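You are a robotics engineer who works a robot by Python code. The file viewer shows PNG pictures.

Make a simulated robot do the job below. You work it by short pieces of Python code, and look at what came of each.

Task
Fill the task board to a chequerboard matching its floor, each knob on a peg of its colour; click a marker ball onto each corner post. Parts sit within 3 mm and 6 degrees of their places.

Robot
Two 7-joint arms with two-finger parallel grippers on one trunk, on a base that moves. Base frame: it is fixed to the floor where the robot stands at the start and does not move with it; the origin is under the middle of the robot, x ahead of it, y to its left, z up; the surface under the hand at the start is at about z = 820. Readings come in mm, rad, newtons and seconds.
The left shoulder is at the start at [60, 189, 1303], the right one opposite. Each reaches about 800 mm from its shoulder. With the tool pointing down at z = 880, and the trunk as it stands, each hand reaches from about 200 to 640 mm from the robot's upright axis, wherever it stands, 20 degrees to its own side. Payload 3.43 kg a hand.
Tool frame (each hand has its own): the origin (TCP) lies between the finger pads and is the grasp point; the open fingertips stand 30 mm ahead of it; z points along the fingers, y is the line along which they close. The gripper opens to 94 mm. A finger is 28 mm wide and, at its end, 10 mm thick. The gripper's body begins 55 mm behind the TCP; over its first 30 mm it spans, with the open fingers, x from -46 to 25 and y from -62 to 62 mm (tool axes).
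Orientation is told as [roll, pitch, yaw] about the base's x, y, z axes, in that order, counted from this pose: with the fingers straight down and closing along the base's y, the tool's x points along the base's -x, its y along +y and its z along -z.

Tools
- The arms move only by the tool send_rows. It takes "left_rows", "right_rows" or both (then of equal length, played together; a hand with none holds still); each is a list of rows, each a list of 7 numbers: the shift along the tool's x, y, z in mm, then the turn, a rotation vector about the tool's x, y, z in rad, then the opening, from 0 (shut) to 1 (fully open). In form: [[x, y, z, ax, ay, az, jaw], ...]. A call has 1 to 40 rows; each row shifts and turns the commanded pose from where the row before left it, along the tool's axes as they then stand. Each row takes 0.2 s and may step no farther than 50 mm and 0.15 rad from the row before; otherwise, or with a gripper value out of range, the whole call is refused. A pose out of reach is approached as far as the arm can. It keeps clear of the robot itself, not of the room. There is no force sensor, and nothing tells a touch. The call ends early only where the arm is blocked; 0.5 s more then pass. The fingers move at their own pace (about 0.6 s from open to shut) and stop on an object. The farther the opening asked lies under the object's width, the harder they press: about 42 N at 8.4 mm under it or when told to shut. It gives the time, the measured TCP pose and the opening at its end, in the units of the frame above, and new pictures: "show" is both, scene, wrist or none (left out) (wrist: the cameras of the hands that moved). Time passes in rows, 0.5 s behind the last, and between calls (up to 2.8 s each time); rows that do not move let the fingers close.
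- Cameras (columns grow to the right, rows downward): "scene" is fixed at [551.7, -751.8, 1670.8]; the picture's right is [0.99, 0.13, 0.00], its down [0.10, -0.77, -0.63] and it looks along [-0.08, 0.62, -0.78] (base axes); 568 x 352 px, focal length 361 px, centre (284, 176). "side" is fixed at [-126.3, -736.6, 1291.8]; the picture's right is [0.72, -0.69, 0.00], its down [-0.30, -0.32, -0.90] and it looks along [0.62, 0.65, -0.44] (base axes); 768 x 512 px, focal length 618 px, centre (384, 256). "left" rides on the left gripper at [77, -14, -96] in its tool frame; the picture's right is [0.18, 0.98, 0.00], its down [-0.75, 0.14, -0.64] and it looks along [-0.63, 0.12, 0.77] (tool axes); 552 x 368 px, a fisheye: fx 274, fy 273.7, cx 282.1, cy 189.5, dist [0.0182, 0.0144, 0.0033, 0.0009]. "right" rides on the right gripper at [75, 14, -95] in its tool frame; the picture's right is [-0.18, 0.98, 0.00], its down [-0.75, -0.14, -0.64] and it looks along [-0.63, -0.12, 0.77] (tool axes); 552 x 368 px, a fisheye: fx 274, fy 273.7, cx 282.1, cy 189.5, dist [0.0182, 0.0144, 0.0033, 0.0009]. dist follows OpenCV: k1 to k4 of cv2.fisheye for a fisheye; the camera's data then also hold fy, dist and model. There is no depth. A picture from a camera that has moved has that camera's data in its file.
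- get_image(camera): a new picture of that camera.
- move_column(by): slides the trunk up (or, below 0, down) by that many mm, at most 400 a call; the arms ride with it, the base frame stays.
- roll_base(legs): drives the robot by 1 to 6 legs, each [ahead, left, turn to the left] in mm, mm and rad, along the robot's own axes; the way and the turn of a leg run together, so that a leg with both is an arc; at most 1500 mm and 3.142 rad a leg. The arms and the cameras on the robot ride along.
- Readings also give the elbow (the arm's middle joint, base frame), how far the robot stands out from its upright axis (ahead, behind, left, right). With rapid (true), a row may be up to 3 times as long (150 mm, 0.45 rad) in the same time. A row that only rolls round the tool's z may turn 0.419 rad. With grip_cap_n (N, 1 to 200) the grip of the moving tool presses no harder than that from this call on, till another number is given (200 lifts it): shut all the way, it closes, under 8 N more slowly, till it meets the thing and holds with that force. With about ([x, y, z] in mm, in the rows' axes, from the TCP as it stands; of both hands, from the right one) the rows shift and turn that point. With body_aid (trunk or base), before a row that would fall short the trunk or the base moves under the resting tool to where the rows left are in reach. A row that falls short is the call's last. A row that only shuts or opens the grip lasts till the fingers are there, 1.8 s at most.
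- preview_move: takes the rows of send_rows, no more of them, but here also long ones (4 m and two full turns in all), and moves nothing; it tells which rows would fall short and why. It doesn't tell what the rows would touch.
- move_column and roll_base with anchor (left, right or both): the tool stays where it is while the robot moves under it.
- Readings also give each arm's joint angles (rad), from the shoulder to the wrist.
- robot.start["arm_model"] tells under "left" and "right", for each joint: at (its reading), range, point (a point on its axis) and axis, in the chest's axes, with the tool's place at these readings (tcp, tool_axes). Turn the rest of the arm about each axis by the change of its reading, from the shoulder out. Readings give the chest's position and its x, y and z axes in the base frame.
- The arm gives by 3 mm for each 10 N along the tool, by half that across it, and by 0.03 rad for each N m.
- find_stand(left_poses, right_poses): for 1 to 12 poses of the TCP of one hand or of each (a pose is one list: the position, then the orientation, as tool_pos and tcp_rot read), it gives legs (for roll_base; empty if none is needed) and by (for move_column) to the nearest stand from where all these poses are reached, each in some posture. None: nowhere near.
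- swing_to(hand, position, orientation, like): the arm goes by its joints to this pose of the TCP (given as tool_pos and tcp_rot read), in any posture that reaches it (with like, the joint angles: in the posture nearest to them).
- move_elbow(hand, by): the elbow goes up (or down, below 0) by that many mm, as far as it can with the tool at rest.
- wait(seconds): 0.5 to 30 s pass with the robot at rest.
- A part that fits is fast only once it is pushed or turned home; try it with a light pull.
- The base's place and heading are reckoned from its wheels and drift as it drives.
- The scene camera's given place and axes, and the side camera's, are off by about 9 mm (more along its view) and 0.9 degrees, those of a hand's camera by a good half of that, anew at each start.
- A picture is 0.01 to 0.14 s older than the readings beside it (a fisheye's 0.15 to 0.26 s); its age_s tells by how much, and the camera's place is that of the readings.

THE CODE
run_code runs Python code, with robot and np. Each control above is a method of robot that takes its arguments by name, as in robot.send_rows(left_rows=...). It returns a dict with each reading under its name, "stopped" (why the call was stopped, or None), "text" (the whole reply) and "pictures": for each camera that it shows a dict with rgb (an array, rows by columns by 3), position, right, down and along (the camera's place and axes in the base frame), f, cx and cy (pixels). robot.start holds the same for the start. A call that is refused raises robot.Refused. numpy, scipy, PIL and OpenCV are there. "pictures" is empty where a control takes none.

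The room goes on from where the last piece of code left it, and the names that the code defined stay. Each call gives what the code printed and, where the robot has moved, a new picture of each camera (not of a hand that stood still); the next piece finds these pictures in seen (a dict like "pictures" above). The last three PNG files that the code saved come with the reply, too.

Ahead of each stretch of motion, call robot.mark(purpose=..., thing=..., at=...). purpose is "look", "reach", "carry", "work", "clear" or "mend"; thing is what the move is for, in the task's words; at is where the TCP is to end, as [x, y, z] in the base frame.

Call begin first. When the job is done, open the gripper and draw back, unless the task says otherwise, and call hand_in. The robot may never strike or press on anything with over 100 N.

Request:
begin()

```text
The code runs in /workdir/runs/start0.
time_s: 0.0
left_tool_pos: [429.3, 188.0, 1131.0]
left_tcp_rot: [0.001, 0.002, 0.001]
left_grip_width: 93.8
left_joint angles: [-0.002, 0.393, 0.333, 1.838, 0.0, 0.578, 0.002]
left_elbow: [251.2, 188.0, 1546.3]
right_tool_pos: [311.5, -161.4, 1160.2]
right_tcp_rot: [-0.001, 0.003, 0.0]
right_grip_width: 94.4
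right_joint angles: [-0.113, 0.058, 0.339, 2.295, 0.0, 0.45, 0.113]
right_elbow: [162.0, -178.3, 1595.7]
trunk travel left (down, up): [-875.0, 115.0]
robot x, y, heading: [1.1, -4.8, 0.001]
stands out: [477.0, 230.0, 254.0, 261.0]
chest position: [1.6, -0.4, 1302.2]
chest axes: [[1.0, 0.0, -0.0013], [0.0, 1.0, -0.0001], [0.0013, 0.0001, 1.0]]
at 0 s; pictures: scene, right, left, side
```

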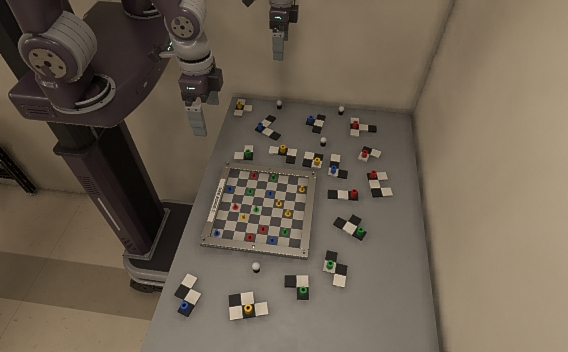

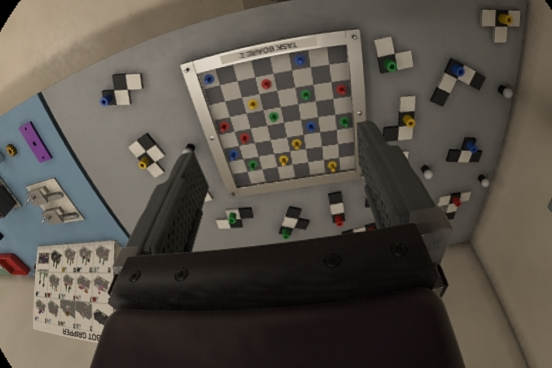

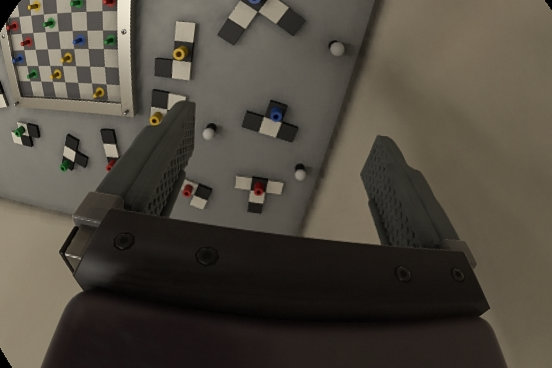

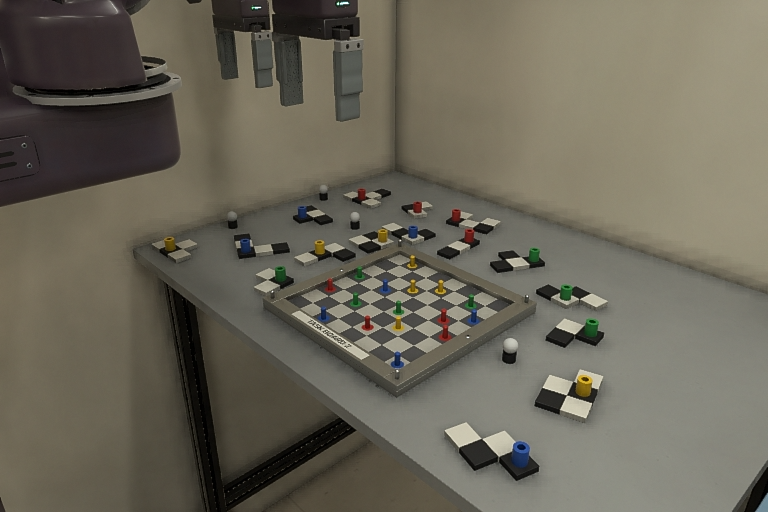

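```python
import numpy as np, cv2, os, json
from PIL import Image
S=robot.start
print(S.keys())
for k,v in S['pictures'].items():
    print(k,{a:(b if a!='rgb' else b.shape) for a,b in v.items()})
print(S['arm_model'])
print(os.getcwd(), os.listdir('.'))
def up(img,box=None,s=3,name='a.png'):
    if box is not None:
        img=img[box[1]:box[3],box[0]:box[2]]
    o=cv2.resize(img,None,fx=s,fy=s,interpolation=cv2.INTER_CUBIC)
    Image.fromarray(o).save(name)
    return o
P0=S['pictures']
up(P0['scene']['rgb'],(150,80,450,340),4,'a.png')
up(P0['side']['rgb'],(130,160,640,500),3,'b.png')
up(P0['right']['rgb'],(60,0,552,260),3,'c.png')
```

```text
dict_keys(['stopped', 'text', 'time_s', 'left_tool_pos', 'left_tcp_rot', 'left_grip_width', 'left_joint angles', 'left_elbow', 'right_tool_pos', 'right_tcp_rot', 'right_grip_width', 'right_joint angles', 'right_elbow', 'trunk travel left (down, up)', 'robot x, y, heading', 'stands out', 'chest position', 'chest axes', 'pictures', 'arm_model'])
scene {'position': array([ 551.7, -751.8, 1670.8]), 'right': array([0.9913, 0.1319, 0.    ]), 'down': array([ 0.1024, -0.7699, -0.6299]), 'along': array([-0.0831,  0.6244, -0.7767]), 'f': 360.7, 'cx': 284.0, 'cy': 176.0, 'age_s': 0.023, 'rgb': (352, 568, 3)}
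right {'position': array([ 235.5, -146.7, 1255. ]), 'right': array([1.833e-01, 9.830e-01, 8.000e-04]), 'down': array([ 0.7542, -0.1412,  0.6413]), 'along': array([ 0.6305, -0.1169, -0.7673]), 'f': 274.0, 'cx': 282.1, 'cy': 189.5, 'fy': 273.7, 'dist': array([0.0182, 0.0144, 0.0033, 0.0009]), 'model': 'fisheye', 'age_s': 0.217, 'rgb': (368, 552, 3)}
left {'position': array([ 354.2,  174.6, 1227.9]), 'right': array([-1.832e-01,  9.831e-01, -9.000e-04]), 'down': array([0.7542, 0.1411, 0.6413]), 'along': array([ 0.6307,  0.1169, -0.7672]), 'f': 274.0, 'cx': 282.1, 'cy': 189.5, 'fy': 273.7, 'dist': array([0.0182, 0.0144, 0.0033, 0.0009]), 'model': 'fisheye', 'age_s': 0.197, 'rgb': (368, 552, 3)}
side {'position': array([-126.3, -736.6, 1291.8]), 'right': array([ 0.7241, -0.6897,  0.    ]), 'down': array([-0.3021, -0.3171, -0.899 ]), 'along': array([ 0.6201,  0.6509, -0.438 ]), 'f': 618.4, 'cx': 384.0, 'cy': 256.0, 'age_s': 0.045, 'rgb': (512, 768, 3)}
{'left': {'at': [-0.00105, 0.39322, 0.33301, 1.83748, -0.00017, 0.5777, 0.00122], 'range': [[-2.25147, 2.25147], [-0.31416, 2.70526], [-0.45379, 1.65806], [0.03491, 2.56563], [-2.86234, 2.86234], [-2.00713, 0.95993], [-3.00197, 3.00197]], 'point': [[58.5, 188.7, -99.5], [58.3, 188.7, 0.5], [119.0, 188.7, 147.2], [250.2, 188.5, 243.0], [326.6, 188.4, 189.6], [427.3, 188.3, 35.7], [427.4, 188.3, -34.3]], 'axis': [[-0.0013, -0.0001, 1.0], [0.0011, 1.0, 0.0001], [0.0011, 1.0, 0.0001], [0.0011, 1.0, 0.0001], [-0.5473, 0.0006, 0.8369], [0.0012, 1.0, 0.0001], [-0.0015, -0.0001, 1.0]], 'slides': [False, False, False, False, False, False, False], 'tcp': [427.6, 188.4, -169.3], 'tool_axes': [[-1.0, 0.0, -0.0015], [0.0, 1.0, 0.0001], [0.0015, 0.0001, -1.0]]}, 'right': {'at': [-0.11275, 0.05777, 0.33772, 2.29581, -0.00017, 0.44995, 0.11275],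 'range': [[-2.25147, 2.25147], [-0.31416, 2.70526], [-0.45379, 1.65806], [0.03491, 2.56563], [-2.86234, 2.86234], [-2.00713, 0.95993], [-3.00197, 3.00197]], 'point': [[58.5, -188.9, -99.5], [58.3, -188.9, 0.5], [67.3, -187.9, 159.0], [159.7, -177.4, 292.2], [228.2, -169.7, 229.5], [307.9, -160.6, 64.0], [308.0, -160.6, -6.0]], 'axis': [[0.0013, 0.0001, -1.0], [-0.1125, 0.9936, -0.0001], [-0.1125, 0.9936, -0.0001], [-0.1125, 0.9936, -0.0001], [0.4334, 0.049, -0.8999], [-0.1127, 0.9936, -0.0001], [0.0014, 0.0, -1.0]], 'slides': [False, False, False, False, False, False, False], 'tcp': [308.2, -160.6, -141.0], 'tool_axes': [[-1.0, -0.0001, -0.0014], [-0.0001, 1.0, 0.0], [0.0014, 0.0, -1.0]]}}
/workdir/runs/start0 ['now.json', '.link', '.new', '.mark', '.shown', 'printed.txt', 'pics']
at 0 s; pictures: a.png, b.png, c.png
```

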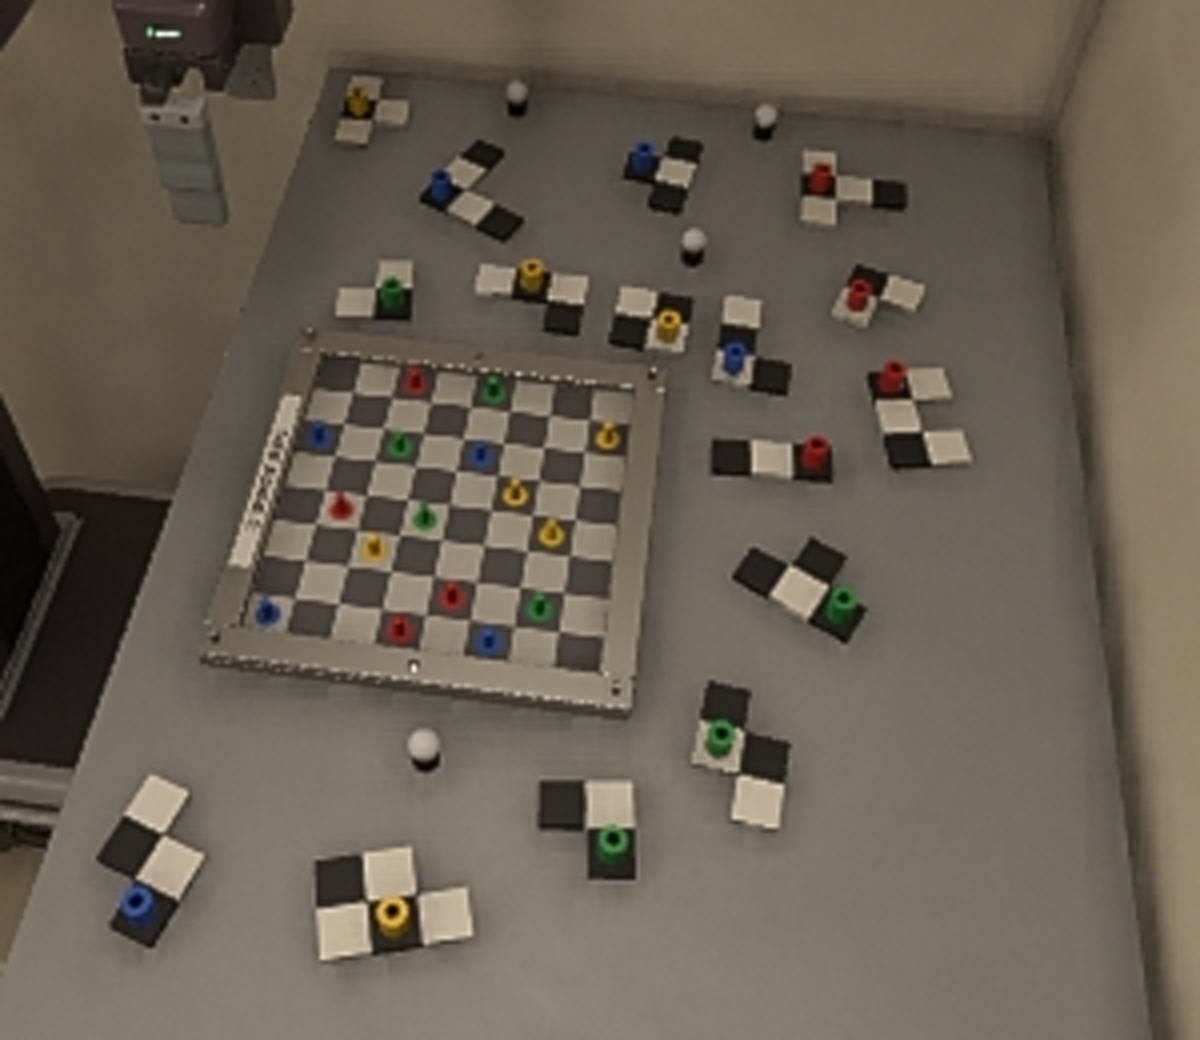

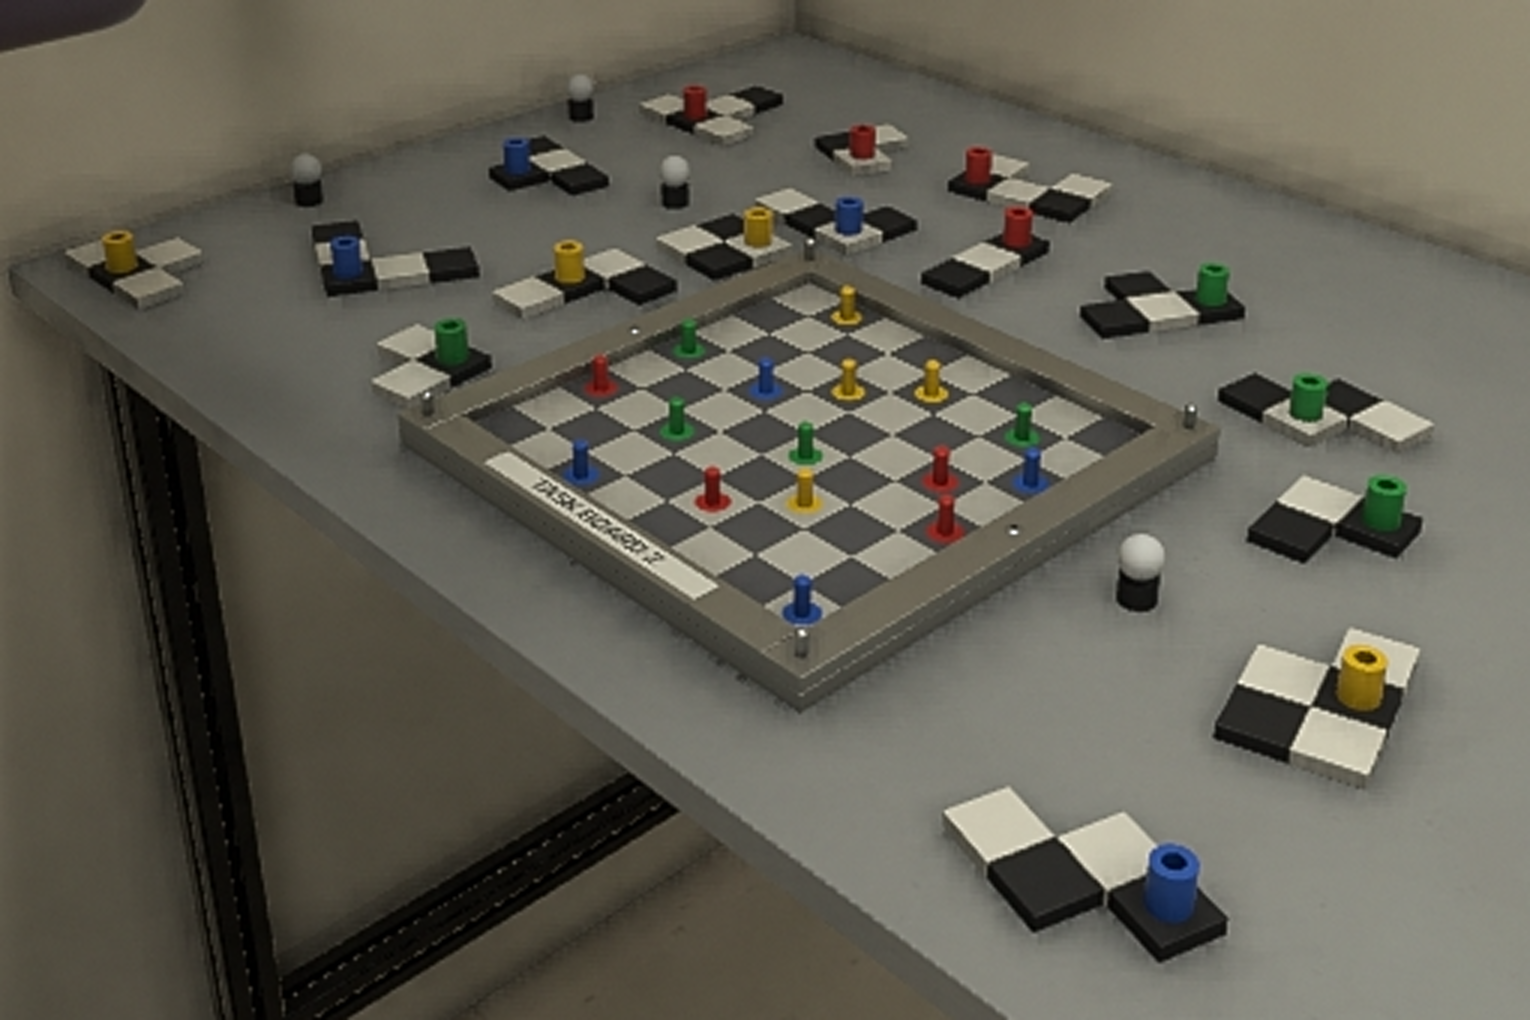

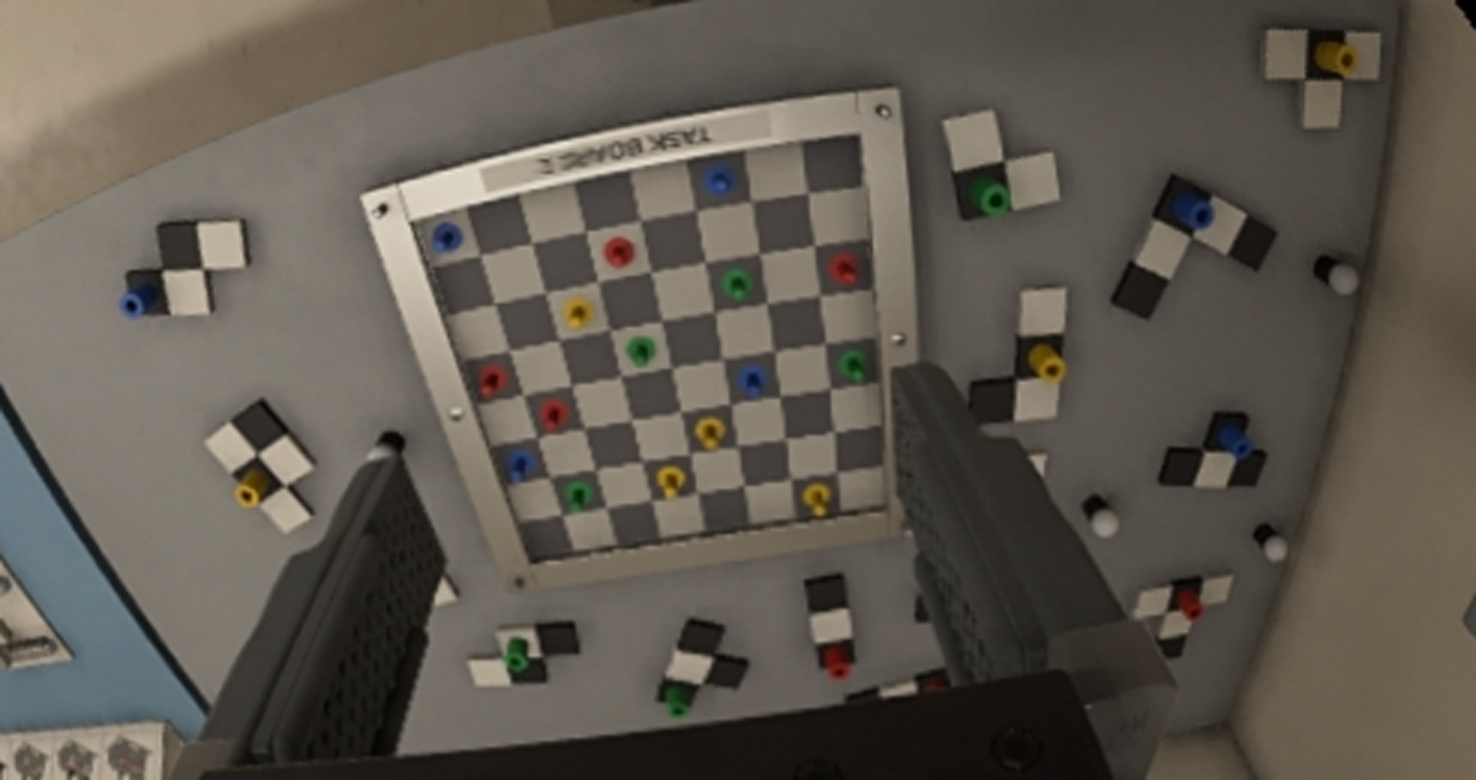

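```python
from scipy.spatial.transform import Rotation as Rot
from scipy.optimize import least_squares
def camR(c): return np.array([c['right'],c['down'],c['along']],float)  # rows
def proj(c,X):
    X=np.asarray(X,float)
    p=(X-c['position'])@camR(c).T
    if c.get('model')=='fisheye':
        r=np.hypot(p[...,0],p[...,1]); th=np.arctan2(r,p[...,2]); k=c['dist']
        td=th*(1+k[0]*th**2+k[1]*th**4+k[2]*th**6+k[3]*th**8)
        s=td/np.maximum(r,1e-9)
        return np.stack([c['cx']+c['f']*s*p[...,0],c['cy']+c['fy']*s*p[...,1]],-1)
    return np.stack([c['cx']+c['f']*p[...,0]/p[...,2],c['cy']+c['f']*p[...,1]/p[...,2]],-1)
def ray(c,uv):
    uv=np.asarray(uv,float)
    x=(uv[...,0]-c['cx'])/c['f']; y=(uv[...,1]-c['cy'])/c.get('fy',c['f'])
    if c.get('model')=='fisheye':
        td=np.hypot(x,y); th=td.copy(); k=c['dist']
        for _ in range(12):
            th=th-(th*(1+k[0]*th**2+k[1]*th**4+k[2]*th**6+k[3]*th**8)-td)/(1+3*k[0]*th**2+5*k[1]*th**4+7*k[2]*th**6+9*k[3]*th**8)
        s=np.sin(th)/np.maximum(td,1e-9)
        d=np.stack([x*s,y*s,np.cos(th)],-1)
    else:
        d=np.stack([x,y,np.ones_like(x)],-1); d/=np.linalg.norm(d,axis=-1,keepdims=True)
    return d@camR(c)
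def onz(c,uv,z):
    d=ray(c,uv); t=(z-c['position'][2])/d[...,2]
    return c['position']+d*t[...,None]
def topview(c,z,xr,yr,s=2,grid=0):
    # image: up = +x, left = +y
    xs=np.arange(xr[1],xr[0],-1/s); ys=np.arange(yr[1],yr[0],-1/s)
    Y,X=np.meshgrid(ys,xs)
    uv=proj(c,np.stack([X,Y,np.full_like(X,z)],-1)).astype(np.float32)
    o=cv2.remap(c['rgb'],uv[...,0],uv[...,1],cv2.INTER_CUBIC)
    if grid:
        o=o.copy()
        for x in range(int(np.ceil(xr[0]/grid))*grid,int(xr[1]),grid):
            r=int((xr[1]-x)*s); cv2.line(o,(0,r),(12,r),(255,0,255),1); cv2.putText(o,str(x),(14,r+4),0,0.4,(255,255,0),1)
        for y in range(int(np.ceil(yr[0]/grid))*grid,int(yr[1]),grid):
            r=int((yr[1]-y)*s); cv2.line(o,(r,0),(r,12),(255,0,255),1); cv2.putText(o,str(y),(r-12,24),0,0.4,(255,255,0),1)
    return o
def save(o,n): Image.fromarray(o).save(n)
for k,n in (('scene','a'),('side','b'),('right','c')):
    save(topview(P0[k],828,(220,800),(-520,380),1.6,50),n+'.png')
```

```text
at 0 s; pictures: a.png, b.png, c.png
```

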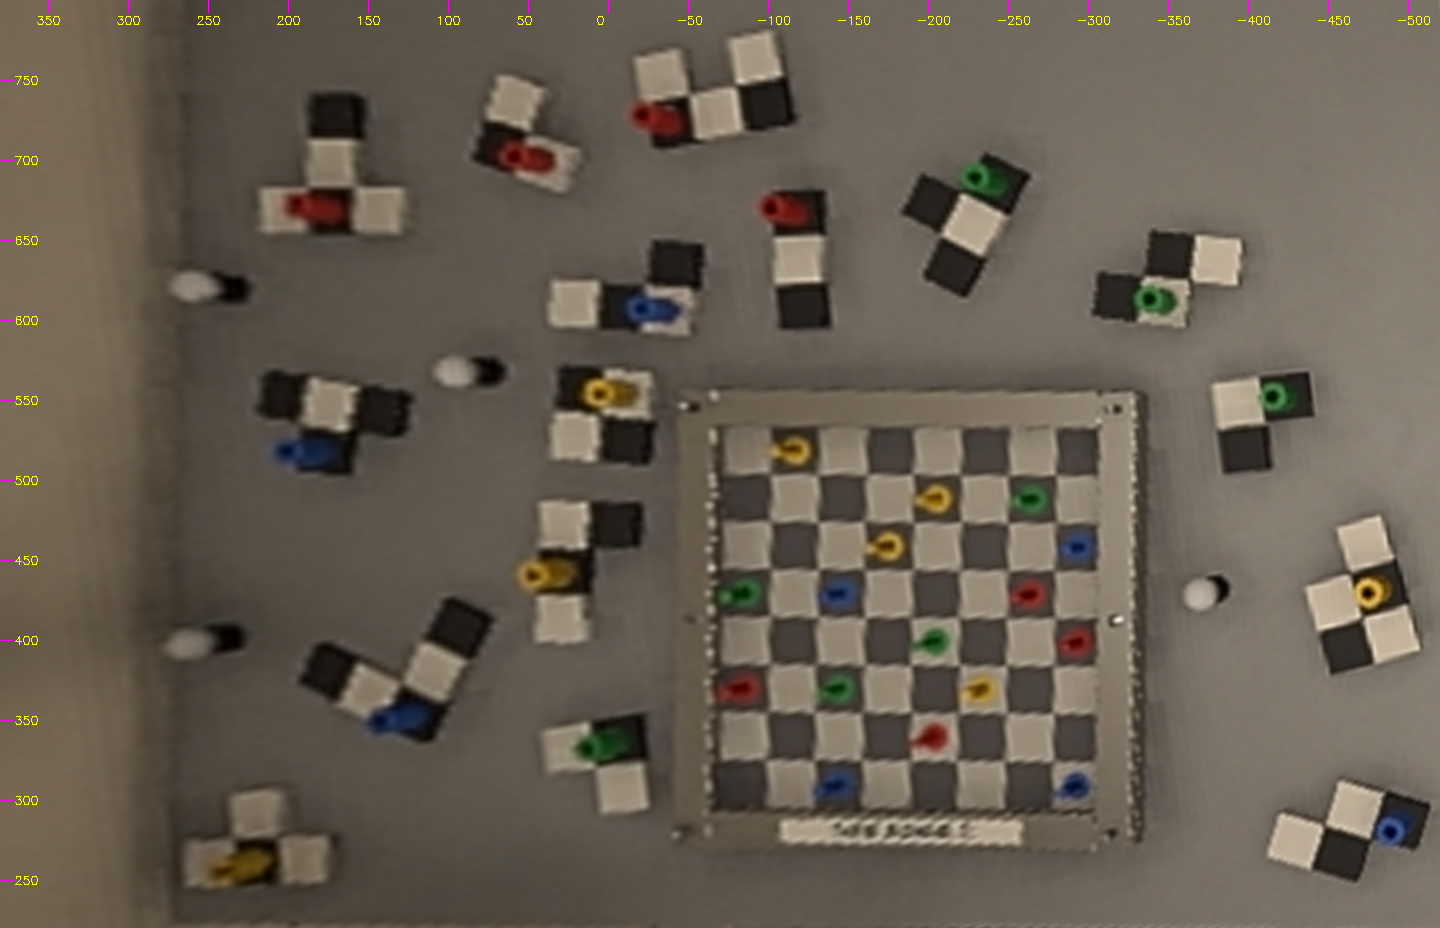

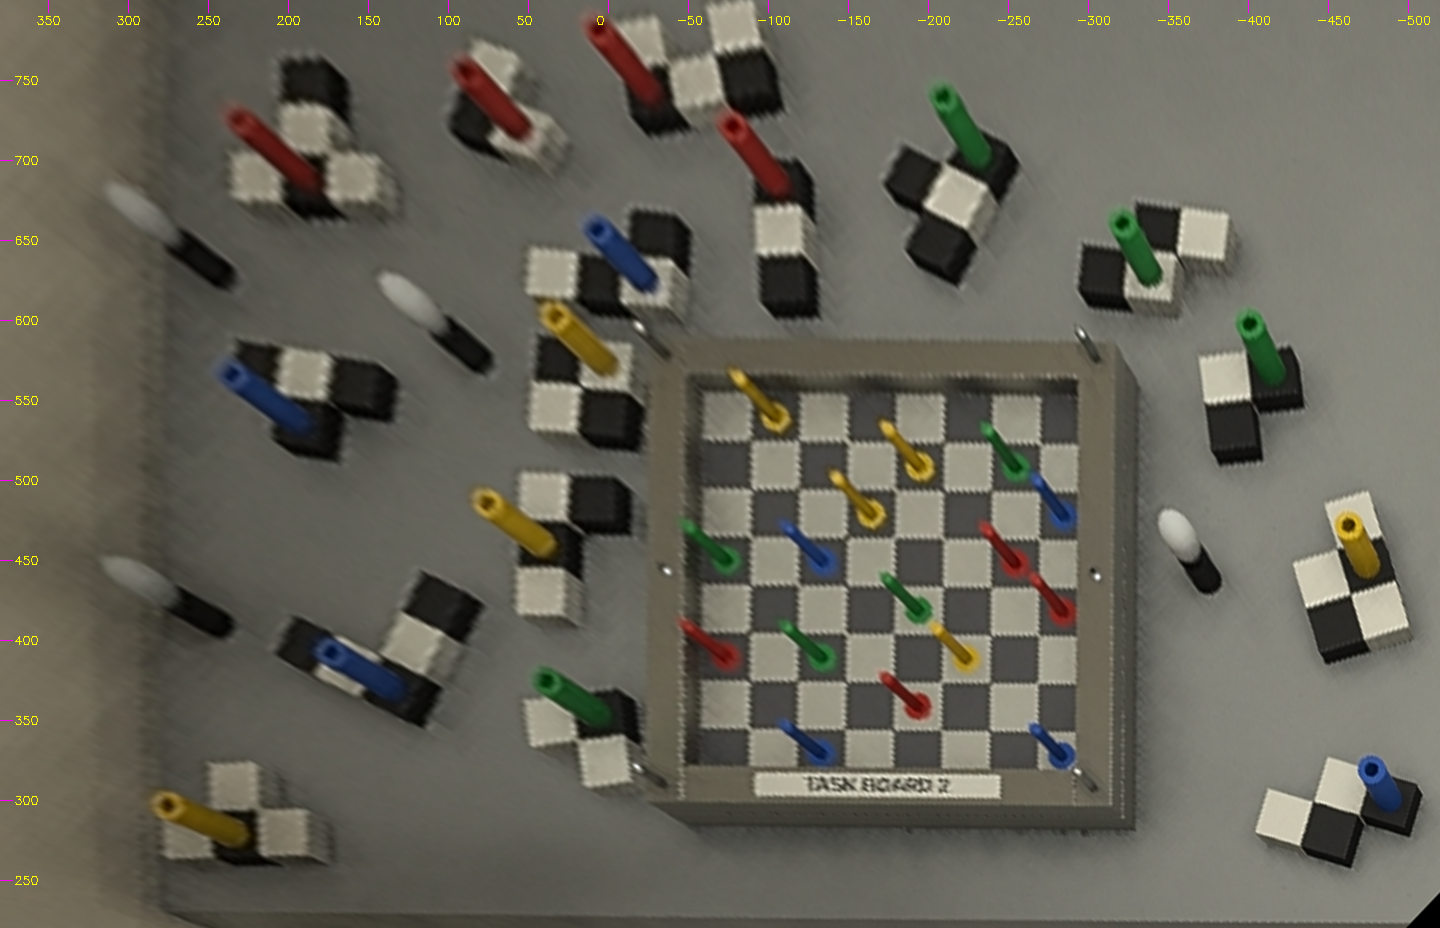

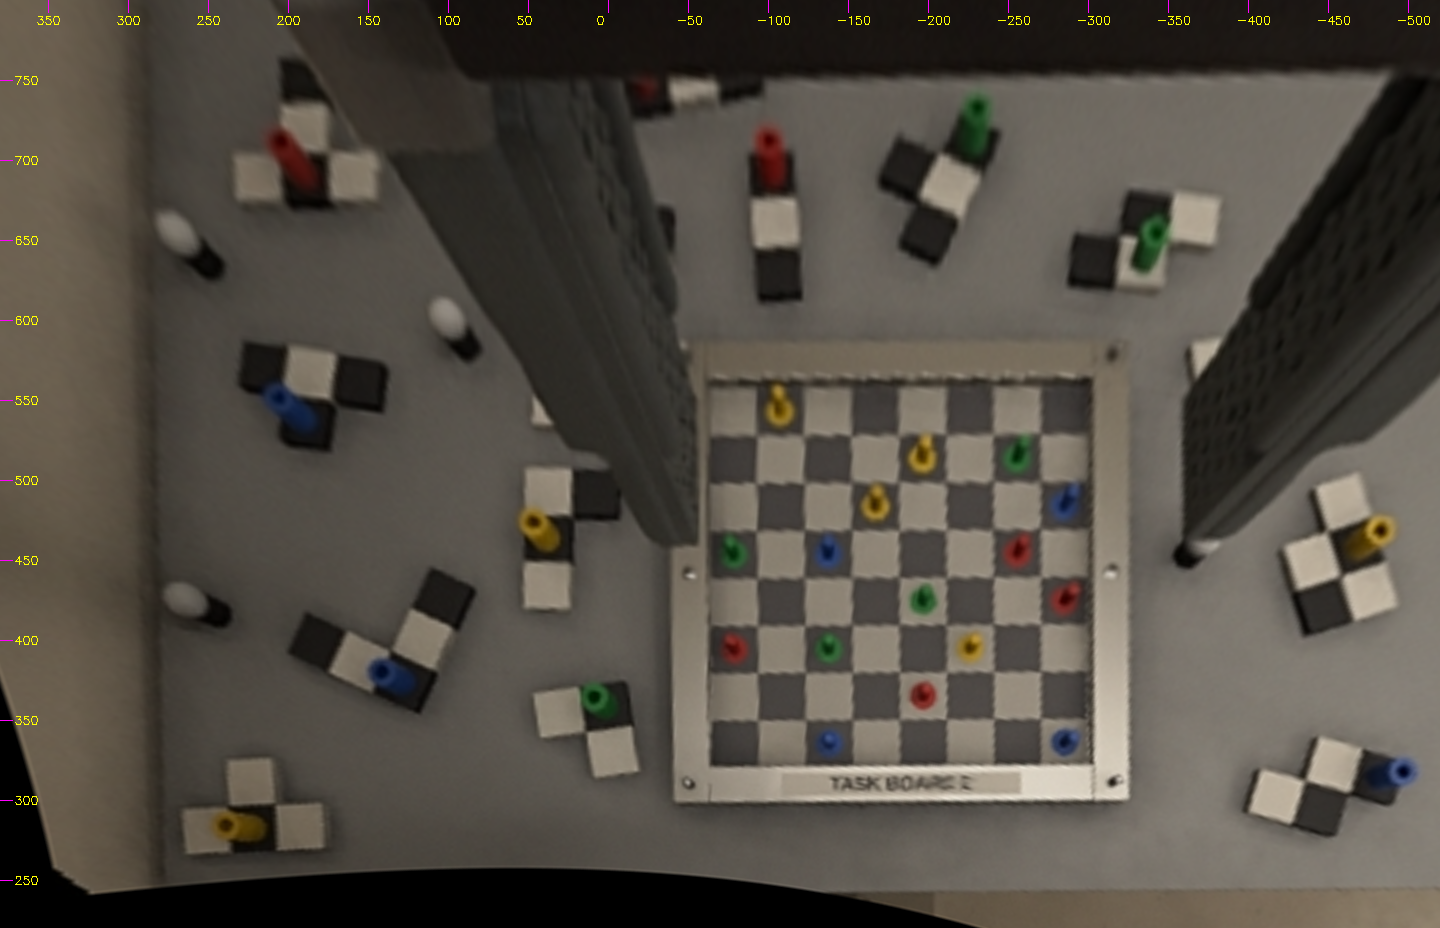

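```python
pegs={'Y':[(0,1),(1,4),(2,3),(5,5)],'G':[(1,6),(3,0),(4,4),(5,2)],'B':[(2,7),(3,2),(7,2),(7,7)],'R':[(3,6),(4,7),(5,0),(6,4)]}
# name: colour, knob cell white?, cells (row down=-x, col right=-y), rough pos, rough yaw(deg)
pcs={
'RT5':('R',0,[(0,0),(0,-1),(0,1),(-1,0),(-2,0)],(685,185),0),
'RL3':('R',1,[(0,0),(0,-1),(-1,-1)],(712,45),-17),
'RU5':('R',0,[(0,0),(-1,0),(0,1),(0,2),(-1,2)],(738,-27),8),
'RI3':('R',0,[(0,0),(1,0),(2,0)],(685,-107),3),
'BL4':('B',1,[(0,0),(-1,0),(0,-1),(0,-2)],(620,-28),-3),
'BT4':('B',0,[(0,0),(-1,0),(-1,-1),(-1,1)],(535,187),-6),
'BV5':('B',0,[(0,0),(-1,0),(-2,0),(0,-1),(0,-2)],(372,127),-27),
'BS4':('B',0,[(0,0),(0,-1),(1,-1),(1,-2)],(308,-482),-16),
'YO4':('Y',1,[(0,0),(0,-1),(1,0),(1,-1)],(570,0),-3),
'YL4':('Y',0,[(0,0),(1,0),(-1,0),(-1,1)],(460,37),0),
'YT4':('Y',0,[(0,0),(0,-1),(0,1),(-1,0)],(280,225),2),
'YP5':('Y',0,[(0,0),(-1,0),(0,-1),(1,0),(1,-1)],(450,-470),15),
'GL3a':('G',0,[(0,0),(0,-1),(1,0)],(357,0),7),
'GT4':('G',0,[(0,0),(1,0),(2,0),(1,-1)],(703,-231),-27),
'GS4':('G',1,[(0,0),(0,-1),(-1,0),(-1,1)],(630,-337),-4),
'GL3b':('G',0,[(0,0),(0,-1),(1,-1)],(565,-415),5),
}
def rotc(c,k): # k quarter turns ccw seen from above
    r,q=c
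    for _ in range(k%4): r,q=-q,r
    return (r,q)
allpegs={p for v in pegs.values() for p in v}
opts={}
for n,(col,w,cells,_,_) in pcs.items():
    o=[]
    for p in pegs[col]:
        if ((p[0]+p[1])%2==0)!=bool(w): continue
        for k in range(4):
            cs=[(p[0]+rotc(c,k)[0],p[1]+rotc(c,k)[1]) for c in cells]
            if all(0<=a<8 and 0<=b<8 for a,b in cs) and not any(c in allpegs for c in cs[1:]):
                o.append((p,k,frozenset(cs)))
    opts[n]=o
sols=[]
def solve(rem,used,cur):
    if not rem: sols.append(dict(cur)); return
    n=min(rem,key=lambda n:sum(1 for o in opts[n] if not o[2]&used))
    for o in opts[n]:
        if not o[2]&used:
            cur[n]=o; solve(rem-{n},used|o[2],cur); del cur[n]
solve(set(pcs),frozenset(),{})
print(len(sols))
for s in sols:
    g=[['']*8 for _ in range(8)]
    for n,o in s.items():
        for a,b in o[2]: g[a][b]=n+('*' if (a,b)==o[0] else '')
    for r in g: print(' '.join(f'{x:6s}' for x in r))
    print({n:(o[0],o[1]) for n,o in s.items()})
up(P0['left']['rgb'],(0,0,400,240),3.5,'a.png')
up(P0['side']['rgb'],(370,320,560,400),8,'b.png')
```

```text
1
YT4    YT4*   YT4    YP5    YP5    GL3b   GL3b   BV5   
GT4    YT4    YL4    YP5    YP5*   YP5    GL3b*  BV5   
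GT4    GT4    YL4    YL4*   YL4    BV5    BV5    BV5*  
GT4*   BS4    BS4*   GS4    RI3    RI3    RI3*   RT5   
BS4    BS4    GL3a   GS4    GS4*   RT5    RT5    RT5*  
RU5*   RU5    GL3a*  GL3a   GS4    YO4*   YO4    RT5   
RU5    BT4    BT4    BT4    RL3*   YO4    YO4    BL4   
RU5    RU5    BT4*   RL3    RL3    BL4    BL4    BL4*  
{'BL4': ((7, 7), 0), 'RL3': ((6, 4), 1), 'YO4': ((5, 5), 1), 'RU5': ((5, 0), 3), 'RI3': ((3, 6), 3), 'BV5': ((2, 7), 0), 'RT5': ((4, 7), 1), 'GS4': ((4, 4), 1), 'GT4': ((3, 0), 2), 'BS4': ((3, 2), 0), 'BT4': ((7, 2), 0), 'GL3b': ((1, 6), 3), 'GL3a': ((5, 2), 2), 'YL4': ((2, 3), 1), 'YP5': ((1, 4), 3), 'YT4': ((0, 1), 2)}
at 0 s; pictures: a.png, b.png
```

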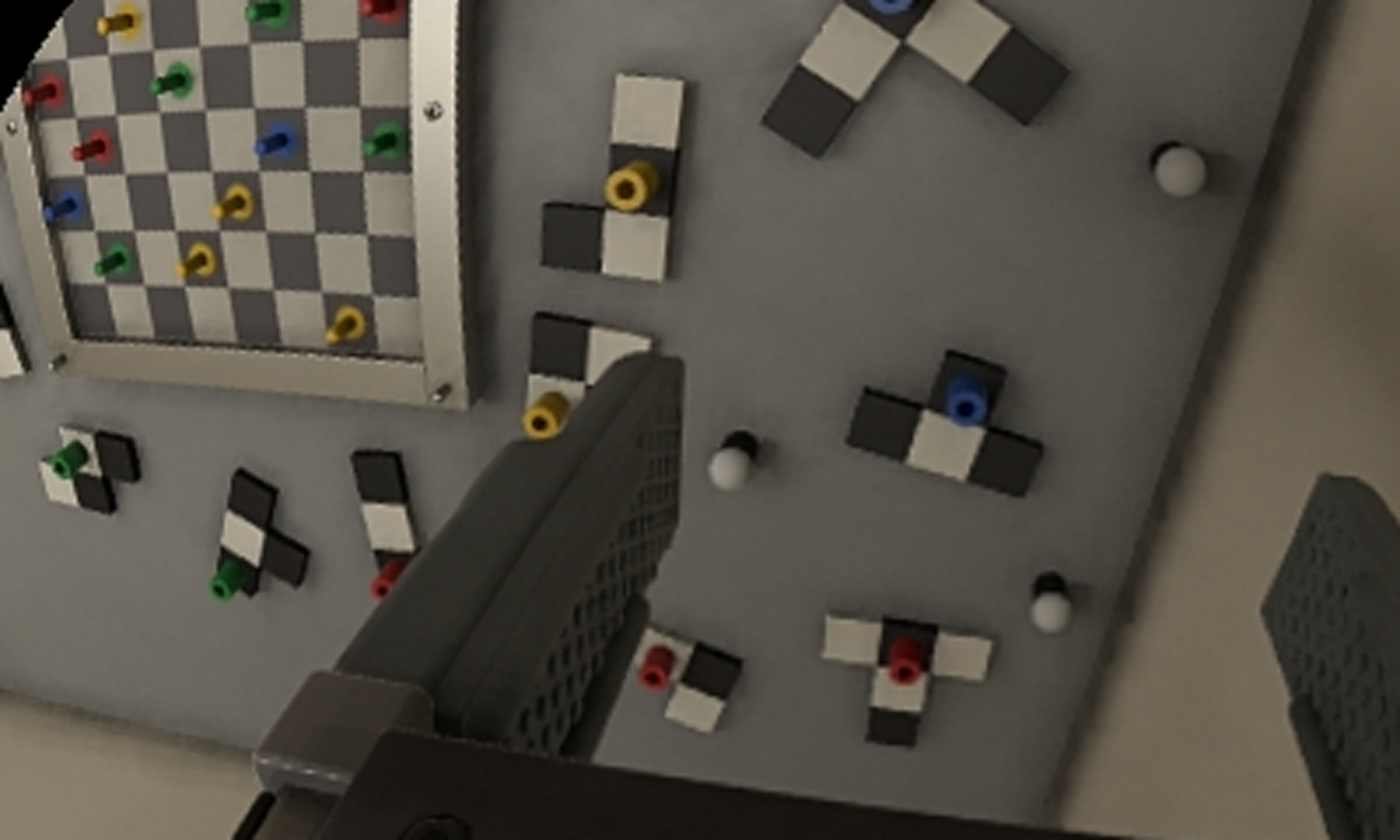

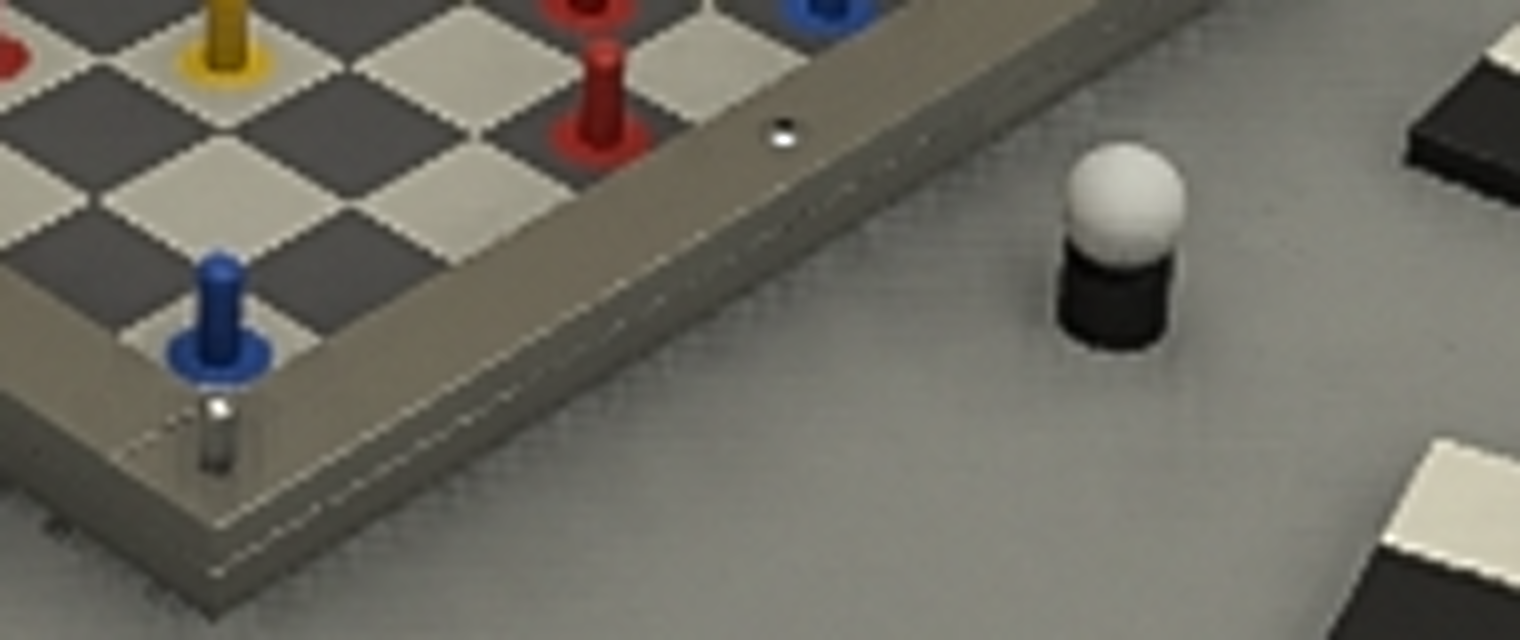

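```python
SOL={n:(o[0],o[1]) for n,o in sols[0].items()}
from scipy.ndimage import map_coordinates, gaussian_filter
def gray(c): return c['rgb'].astype(np.float32)@np.array([0.299,0.587,0.114],np.float32)
def satmask(c,th=0.33):
    im=c['rgb'].astype(np.float32)
    im=im/np.array(c.get('wb',[1.0,0.96,0.88]),np.float32)
    im=cv2.GaussianBlur(im,(0,0),0.7)
    mx=im.max(-1); mn=im.min(-1)
    return ((mx-mn)/(mx+12)>th)
def Rz(a): return np.array([[np.cos(a),-np.sin(a),0],[np.sin(a),np.cos(a),0],[0,0,1]])
def bpt(B,u,v,w=0,p=30.):
    u=np.asarray(u,float);v=np.asarray(v,float)
    return np.stack([u*p,v*p,np.zeros_like(u)+w],-1)@Rz(B[3]).T+B[:3]
def corners(c,B,p=30.,show=None):
    g=gray(c); sm=satmask(c).astype(np.float32)
    out=[]
    for i in range(-3,4):
        for j in range(-3,4):
            # local fit in board plane
            t=np.arange(-7,7.01,0.7); A,Bb=np.meshgrid(t,t); A=A.ravel();Bb=Bb.ravel()
            d=np.zeros(2); ok=True
            def samp(d,sg=1):
                uv=proj(c,bpt(B,i+(d[0]+sg*A)/p,j+(d[1]+sg*Bb)/p,0,p))
                return map_coordinates(g,[uv[:,1],uv[:,0]],order=1),uv
            uv0=proj(c,bpt(B,i,j,0,p))
            if not(8<uv0[0]<g.shape[1]-8 and 8<uv0[1]<g.shape[0]-8): continue
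            r=least_squares(lambda d:samp(d)[0]-samp(d,-1)[0],d,diff_step=None,x_scale=1,jac='3-point',method='trf',max_nfev=30)
            v,uv=samp(r.x)
            sgn=np.sign(A)*np.sign(Bb)*(1 if (i+j)%2==0 else -1)
            cc=np.corrcoef(v,sgn)[0,1]
            s=map_coordinates(sm,[uv[:,1],uv[:,0]],order=1).mean()
            e=np.sqrt(np.mean(r.fun**2))/(v.std()+1e-6)
            out.append((i,j,*proj(c,bpt(B,i+r.x[0]/p,j+r.x[1]/p,0,p)),cc,s,e,*r.x))
    return np.array(out)
Bi={'scene':np.array([413.5,-187,828,0.]),'side':np.array([434,-179,828,0.]),'right':np.array([440,-181,828,0.])}
save(topview(P0['left'],828,(220,800),(-520,380),1.6,50),'a.png')
C0={}
for k in Bi:
    C0[k]=corners(P0[k],Bi[k],29.8)
    print(k,np.round(np.median(C0[k][:,4:],0),2),len(C0[k]))
print(np.round(C0['side'],2))
```

```text
scene [ 0.89  0.    0.22  0.57 -2.98] 49
side [ 0.91  0.    0.23 -0.29  0.11] 49
right [ 0.91  0.    0.17 -0.83 -0.82] 49
[[-3.0000e+00 -3.0000e+00  3.9695e+02  3.5553e+02 -2.7000e-01  5.4000e-01
   1.4100e+00 -3.9800e+00 -2.1700e+00]
 [-3.0000e+00 -2.0000e+00  3.8133e+02  3.4450e+02  9.3000e-01  0.0000e+00
   9.0000e-02 -1.3300e+00  1.1000e-01]
 [-3.0000e+00 -1.0000e+00  3.6621e+02  3.3531e+02  9.2000e-01  0.0000e+00
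   2.2000e-01 -1.0600e+00  4.4000e-01]
 [-3.0000e+00  0.0000e+00  3.5188e+02  3.2655e+02  9.2000e-01  0.0000e+00
   1.3000e-01 -7.1000e-01  6.6000e-01]
 [-3.0000e+00  1.0000e+00  3.3816e+02  3.1815e+02  9.3000e-01  0.0000e+00
   2.4000e-01 -3.4000e-01  9.8000e-01]
 [-3.0000e+00  2.0000e+00  3.2319e+02  3.1079e+02  6.7000e-01  5.5000e-01
   5.4000e-01 -3.1100e+00  1.6900e+00]
 [-3.0000e+00  3.0000e+00  3.1245e+02  3.0250e+02  9.1000e-01  0.0000e+00
   1.0000e-01  2.2000e-01  1.5300e+00]
 [-2.0000e+00 -3.0000e+00  4.1335e+02  3.4509e+02  9.3000e-01  0.0000e+00
   1.7000e-01 -1.4300e+00 -2.8000e-01]
 [-2.0000e+00 -2.0000e+00  3.9755e+02  3.3593e+02  9.2000e-01  0.0000e+00
   1.9000e-01 -1.1800e+00 -1.4000e-01]
 [-2.0000e+00 -1.0000e+00  3.8244e+02  3.2708e+02  9.2000e-01  0.0000e+00
   1.8000e-01 -7.6000e-01  2.2000e-01]
 [-2.0000e+00  0.0000e+00  3.6679e+02  3.1922e+02 -1.4000e-01  5.5000e-01
   1.1700e+00 -2.6600e+00  6.1000e-01]
 [-2.0000e+00  1.0000e+00  3.5420e+02  3.1076e+02  9.3000e-01  0.0000e+00
   2.6000e-01 -3.1000e-01  5.5000e-01]
 [-2.0000e+00  2.0000e+00  3.4094e+02  3.0301e+02  9.2000e-01  0.0000e+00
   6.0000e-02  5.0000e-02  1.0100e+00]
 [-2.0000e+00  3.0000e+00  3.2834e+02  2.9572e+02  9.2000e-01  0.0000e+00
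   2.8000e-01  3.0000e-01  1.0900e+00]
 [-1.0000e+00 -3.0000e+00  4.2890e+02  3.3652e+02  9.3000e-01  0.0000e+00
   1.1000e-01 -1.3100e+00 -6.0000e-01]
 [-1.0000e+00 -2.0000e+00  4.1303e+02  3.2774e+02  9.3000e-01  0.0000e+00
   2.6000e-01 -1.0700e+00 -3.9000e-01]
 [-1.0000e+00 -1.0000e+00  4.0017e+02  3.2043e+02  5.2000e-01  5.1000e-01
   8.3000e-01 -5.2000e-01 -4.4700e+00]
 [-1.0000e+00  0.0000e+00  3.8345e+02  3.1117e+02  9.2000e-01  0.0000e+00
   2.6000e-01 -2.3000e-01  2.7000e-01]
 [-1.0000e+00  1.0000e+00  3.6955e+02  3.0352e+02  9.2000e-01  0.0000e+00
   9.0000e-02 -5.0000e-02  4.9000e-01]
 [-1.0000e+00  2.0000e+00  3.5521e+02  2.9648e+02  6.6000e-01  5.0000e-01
   6.4000e-01 -1.5900e+00  1.1100e+00]
 [-1.0000e+00  3.0000e+00  3.4357e+02  2.8903e+02  9.1000e-01  0.0000e+00
   1.3000e-01  6.5000e-01  1.1100e+00]
 [ 0.0000e+00 -3.0000e+00  4.4484e+02  3.2863e+02  6.7000e-01  5.5000e-01
   6.2000e-01 -7.4000e-01 -2.4400e+00]
 [ 0.0000e+00 -2.0000e+00  4.2789e+02  3.1990e+02  9.2000e-01  0.0000e+00
   2.3000e-01 -9.7000e-01 -6.8000e-01]
 [ 0.0000e+00 -1.0000e+00  4.1279e+02  3.1181e+02  9.3000e-01  0.0000e+00
   2.4000e-01 -5.6000e-01 -4.4000e-01]
 [ 0.0000e+00  0.0000e+00  3.9797e+02  3.0412e+02  1.2000e-01  4.6000e-01
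   1.1400e+00 -6.5000e-01  4.0000e-02]
 [ 0.0000e+00  1.0000e+00  3.8441e+02  2.9665e+02  9.2000e-01  1.0000e-02
   2.1000e-01  1.6000e-01  1.1000e-01]
 [ 0.0000e+00  2.0000e+00  3.7103e+02  2.8953e+02  9.1000e-01  0.0000e+00
   1.1000e-01  4.6000e-01  5.1000e-01]
 [ 0.0000e+00  3.0000e+00  3.5820e+02  2.8283e+02  9.1000e-01  0.0000e+00
   2.9000e-01  4.9000e-01  5.9000e-01]
 [ 1.0000e+00 -3.0000e+00  4.5802e+02  3.2043e+02  9.2000e-01  0.0000e+00
   1.8000e-01 -1.0300e+00 -1.1500e+00]
 [ 1.0000e+00 -2.0000e+00  4.4311e+02  3.1271e+02  6.8000e-01  5.3000e-01
   5.9000e-01 -5.2000e-01 -2.5300e+00]
 [ 1.0000e+00 -1.0000e+00  4.2699e+02  3.0455e+02  9.2000e-01  0.0000e+00
   9.0000e-02 -3.4000e-01 -5.5000e-01]
 [ 1.0000e+00  0.0000e+00  4.1249e+02  2.9707e+02  9.1000e-01  0.0000e+00
   1.8000e-01  1.3000e-01 -1.8000e-01]
 [ 1.0000e+00  1.0000e+00  3.9853e+02  2.9001e+02  9.0000e-01  0.0000e+00
   7.0000e-02  2.8000e-01 -0.0000e+00]
 [ 1.0000e+00  2.0000e+00  3.8487e+02  2.8322e+02  7.4000e-01  5.6000e-01
   3.7000e-01  1.8000e-01  5.5000e-01]
 [ 1.0000e+00  3.0000e+00  3.7245e+02  2.7661e+02  9.1000e-01  0.0000e+00
   2.3000e-01  1.0700e+00  5.0000e-01]
 [ 2.0000e+00 -3.0000e+00  4.7225e+02  3.1148e+02  5.6000e-01  5.4000e-01
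   9.2000e-01  2.7700e+00  4.8000e-01]
 [ 2.0000e+00 -2.0000e+00  4.5577e+02  3.0505e+02  9.2000e-01  0.0000e+00
   1.4000e-01 -5.1000e-01 -9.8000e-01]
 [ 2.0000e+00 -1.0000e+00  4.4059e+02  2.9763e+02  9.1000e-01  1.0000e-02
   2.1000e-01 -2.9000e-01 -7.4000e-01]
 [ 2.0000e+00  0.0000e+00  4.2622e+02  2.9048e+02  9.1000e-01  0.0000e+00
   1.0000e-01  2.4000e-01 -6.0000e-01]
 [ 2.0000e+00  1.0000e+00  4.1246e+02  2.8407e+02  5.5000e-01  5.8000e-01
   8.2000e-01 -2.7000e-01 -1.5000e+00]
 [ 2.0000e+00  2.0000e+00  3.9879e+02  2.7704e+02  9.1000e-01  0.0000e+00
   1.7000e-01  8.0000e-01  1.4000e-01]
 [ 2.0000e+00  3.0000e+00  3.8590e+02  2.7082e+02  9.1000e-01  0.0000e+00
   3.6000e-01  8.8000e-01  2.3000e-01]
 [ 3.0000e+00 -3.0000e+00  4.8467e+02  3.0560e+02  9.2000e-01  0.0000e+00
   2.3000e-01 -7.8000e-01 -1.5300e+00]
 [ 3.0000e+00 -2.0000e+00  4.6895e+02  2.9648e+02  4.4000e-01  3.8000e-01
   7.5000e-01  3.5100e+00  1.8600e+00]
 [ 3.0000e+00 -1.0000e+00  4.5377e+02  2.9098e+02  9.1000e-01  0.0000e+00
   1.2000e-01 -1.1000e-01 -1.0300e+00]
 [ 3.0000e+00  0.0000e+00  4.4001e+02  2.8449e+02  4.9000e-01  6.1000e-01
   9.9000e-01  1.7000e-01 -2.3800e+00]
 [ 3.0000e+00  1.0000e+00  4.2546e+02  2.7751e+02  9.0000e-01  0.0000e+00
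   9.0000e-02  7.4000e-01 -5.9000e-01]
 [ 3.0000e+00  2.0000e+00  4.1199e+02  2.7116e+02  9.1000e-01  1.0000e-02
   3.1000e-01  1.0200e+00 -1.8000e-01]
 [ 3.0000e+00  3.0000e+00  3.9908e+02  2.6504e+02  9.1000e-01  0.0000e+00
   1.9000e-01  1.3900e+00  2.1000e-01]]
at 0 s; pictures: a.png
```

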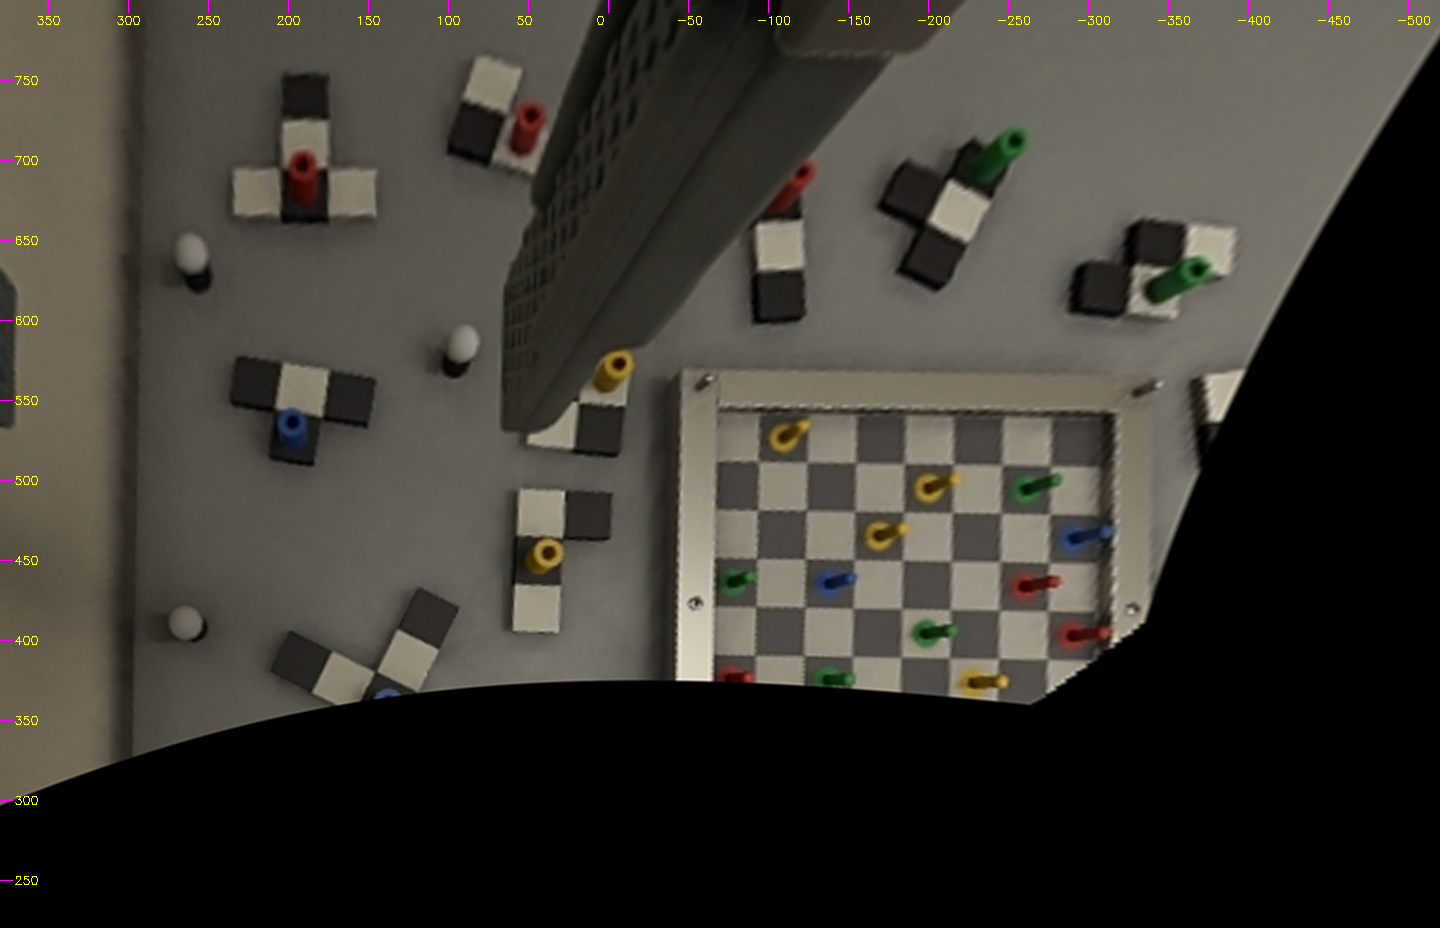

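```python
np.set_printoptions(suppress=True,linewidth=160,precision=3)
Bi['left']=np.array([419,-185,828,-0.01])
C0['left']=corners(P0['left'],Bi['left'],30.5)
def goodc(C): return C[(C[:,4]>0.8)&(C[:,5]<0.05)&(C[:,6]<0.45)]
for k in C0: print(k,len(goodc(C0[k])))
def corr(c,d):
    # d: shift(3) in camera axes, rotvec(3) in camera axes
    R=camR(c); U,_,Vt=np.linalg.svd(R); R=U@Vt
    o=dict(c); o['position']=c['position']+d[:3]@R
    R2=Rot.from_rotvec(d[3:6]).as_matrix().T@R
    o['right'],o['down'],o['along']=R2
    return o
names=['scene','side','left','right']
sig={'scene':np.array([6,6,10,.01,.01,.01]),'side':np.array([6,6,10,.01,.01,.01]),'left':np.array([3,3,4,.006,.006,.006]),'right':np.array([3,3,4,.006,.006,.006])}
def res(x):
    B=x[:4]; p=x[4]; r=[]
    for n,k in enumerate(names):
        d=x[5+6*n:11+6*n]; c=corr(P0[k],d); C=goodc(C0[k])
        r+= [((proj(c,bpt(B,C[:,0],C[:,1],0,p))-C[:,2:4])/0.1).ravel(), d/sig[k]]
    return np.concatenate(r)
x0=np.r_[430,-182,826,0,30,np.zeros(24)]
r=least_squares(res,x0,x_scale='jac')
print(r.x[:5], np.sqrt(np.mean(r.fun**2)))
cov=np.linalg.inv(r.jac.T@r.jac); print(np.sqrt(np.diag(cov))[:5])
print(r.x[5:].reshape(4,6))
X0=r.x.copy()
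a=robot.get_image(camera='side')['pictures']['side']['rgb'].astype(float)
print(np.std(a-P0['side']['rgb']))
a=robot.get_image(camera='right')['pictures']['right']
print(np.std(a['rgb'].astype(float)-P0['right']['rgb']),a['position'],a['along'])
```

```text
scene 47
side 36
right 49
left 33
[ 428.631 -181.121  825.619   -0.005   29.946] 0.5890288219553742
[2.318 2.151 3.482 0.003 0.191]
[[  7.892  -3.685  -1.37    0.001   0.007  -0.008]
 [ -0.727   2.918  -2.502  -0.002  -0.002  -0.003]
 [ -5.016   1.081   7.37    0.      0.011  -0.005]
 [  2.544  -3.32  -10.404   0.01   -0.009   0.005]]
1.1003825663566773
1.104155882054217 [ 235.5 -146.7 1255. ] [ 0.63  -0.117 -0.767]
at 0 s; pictures: none, as the robot has not moved
```

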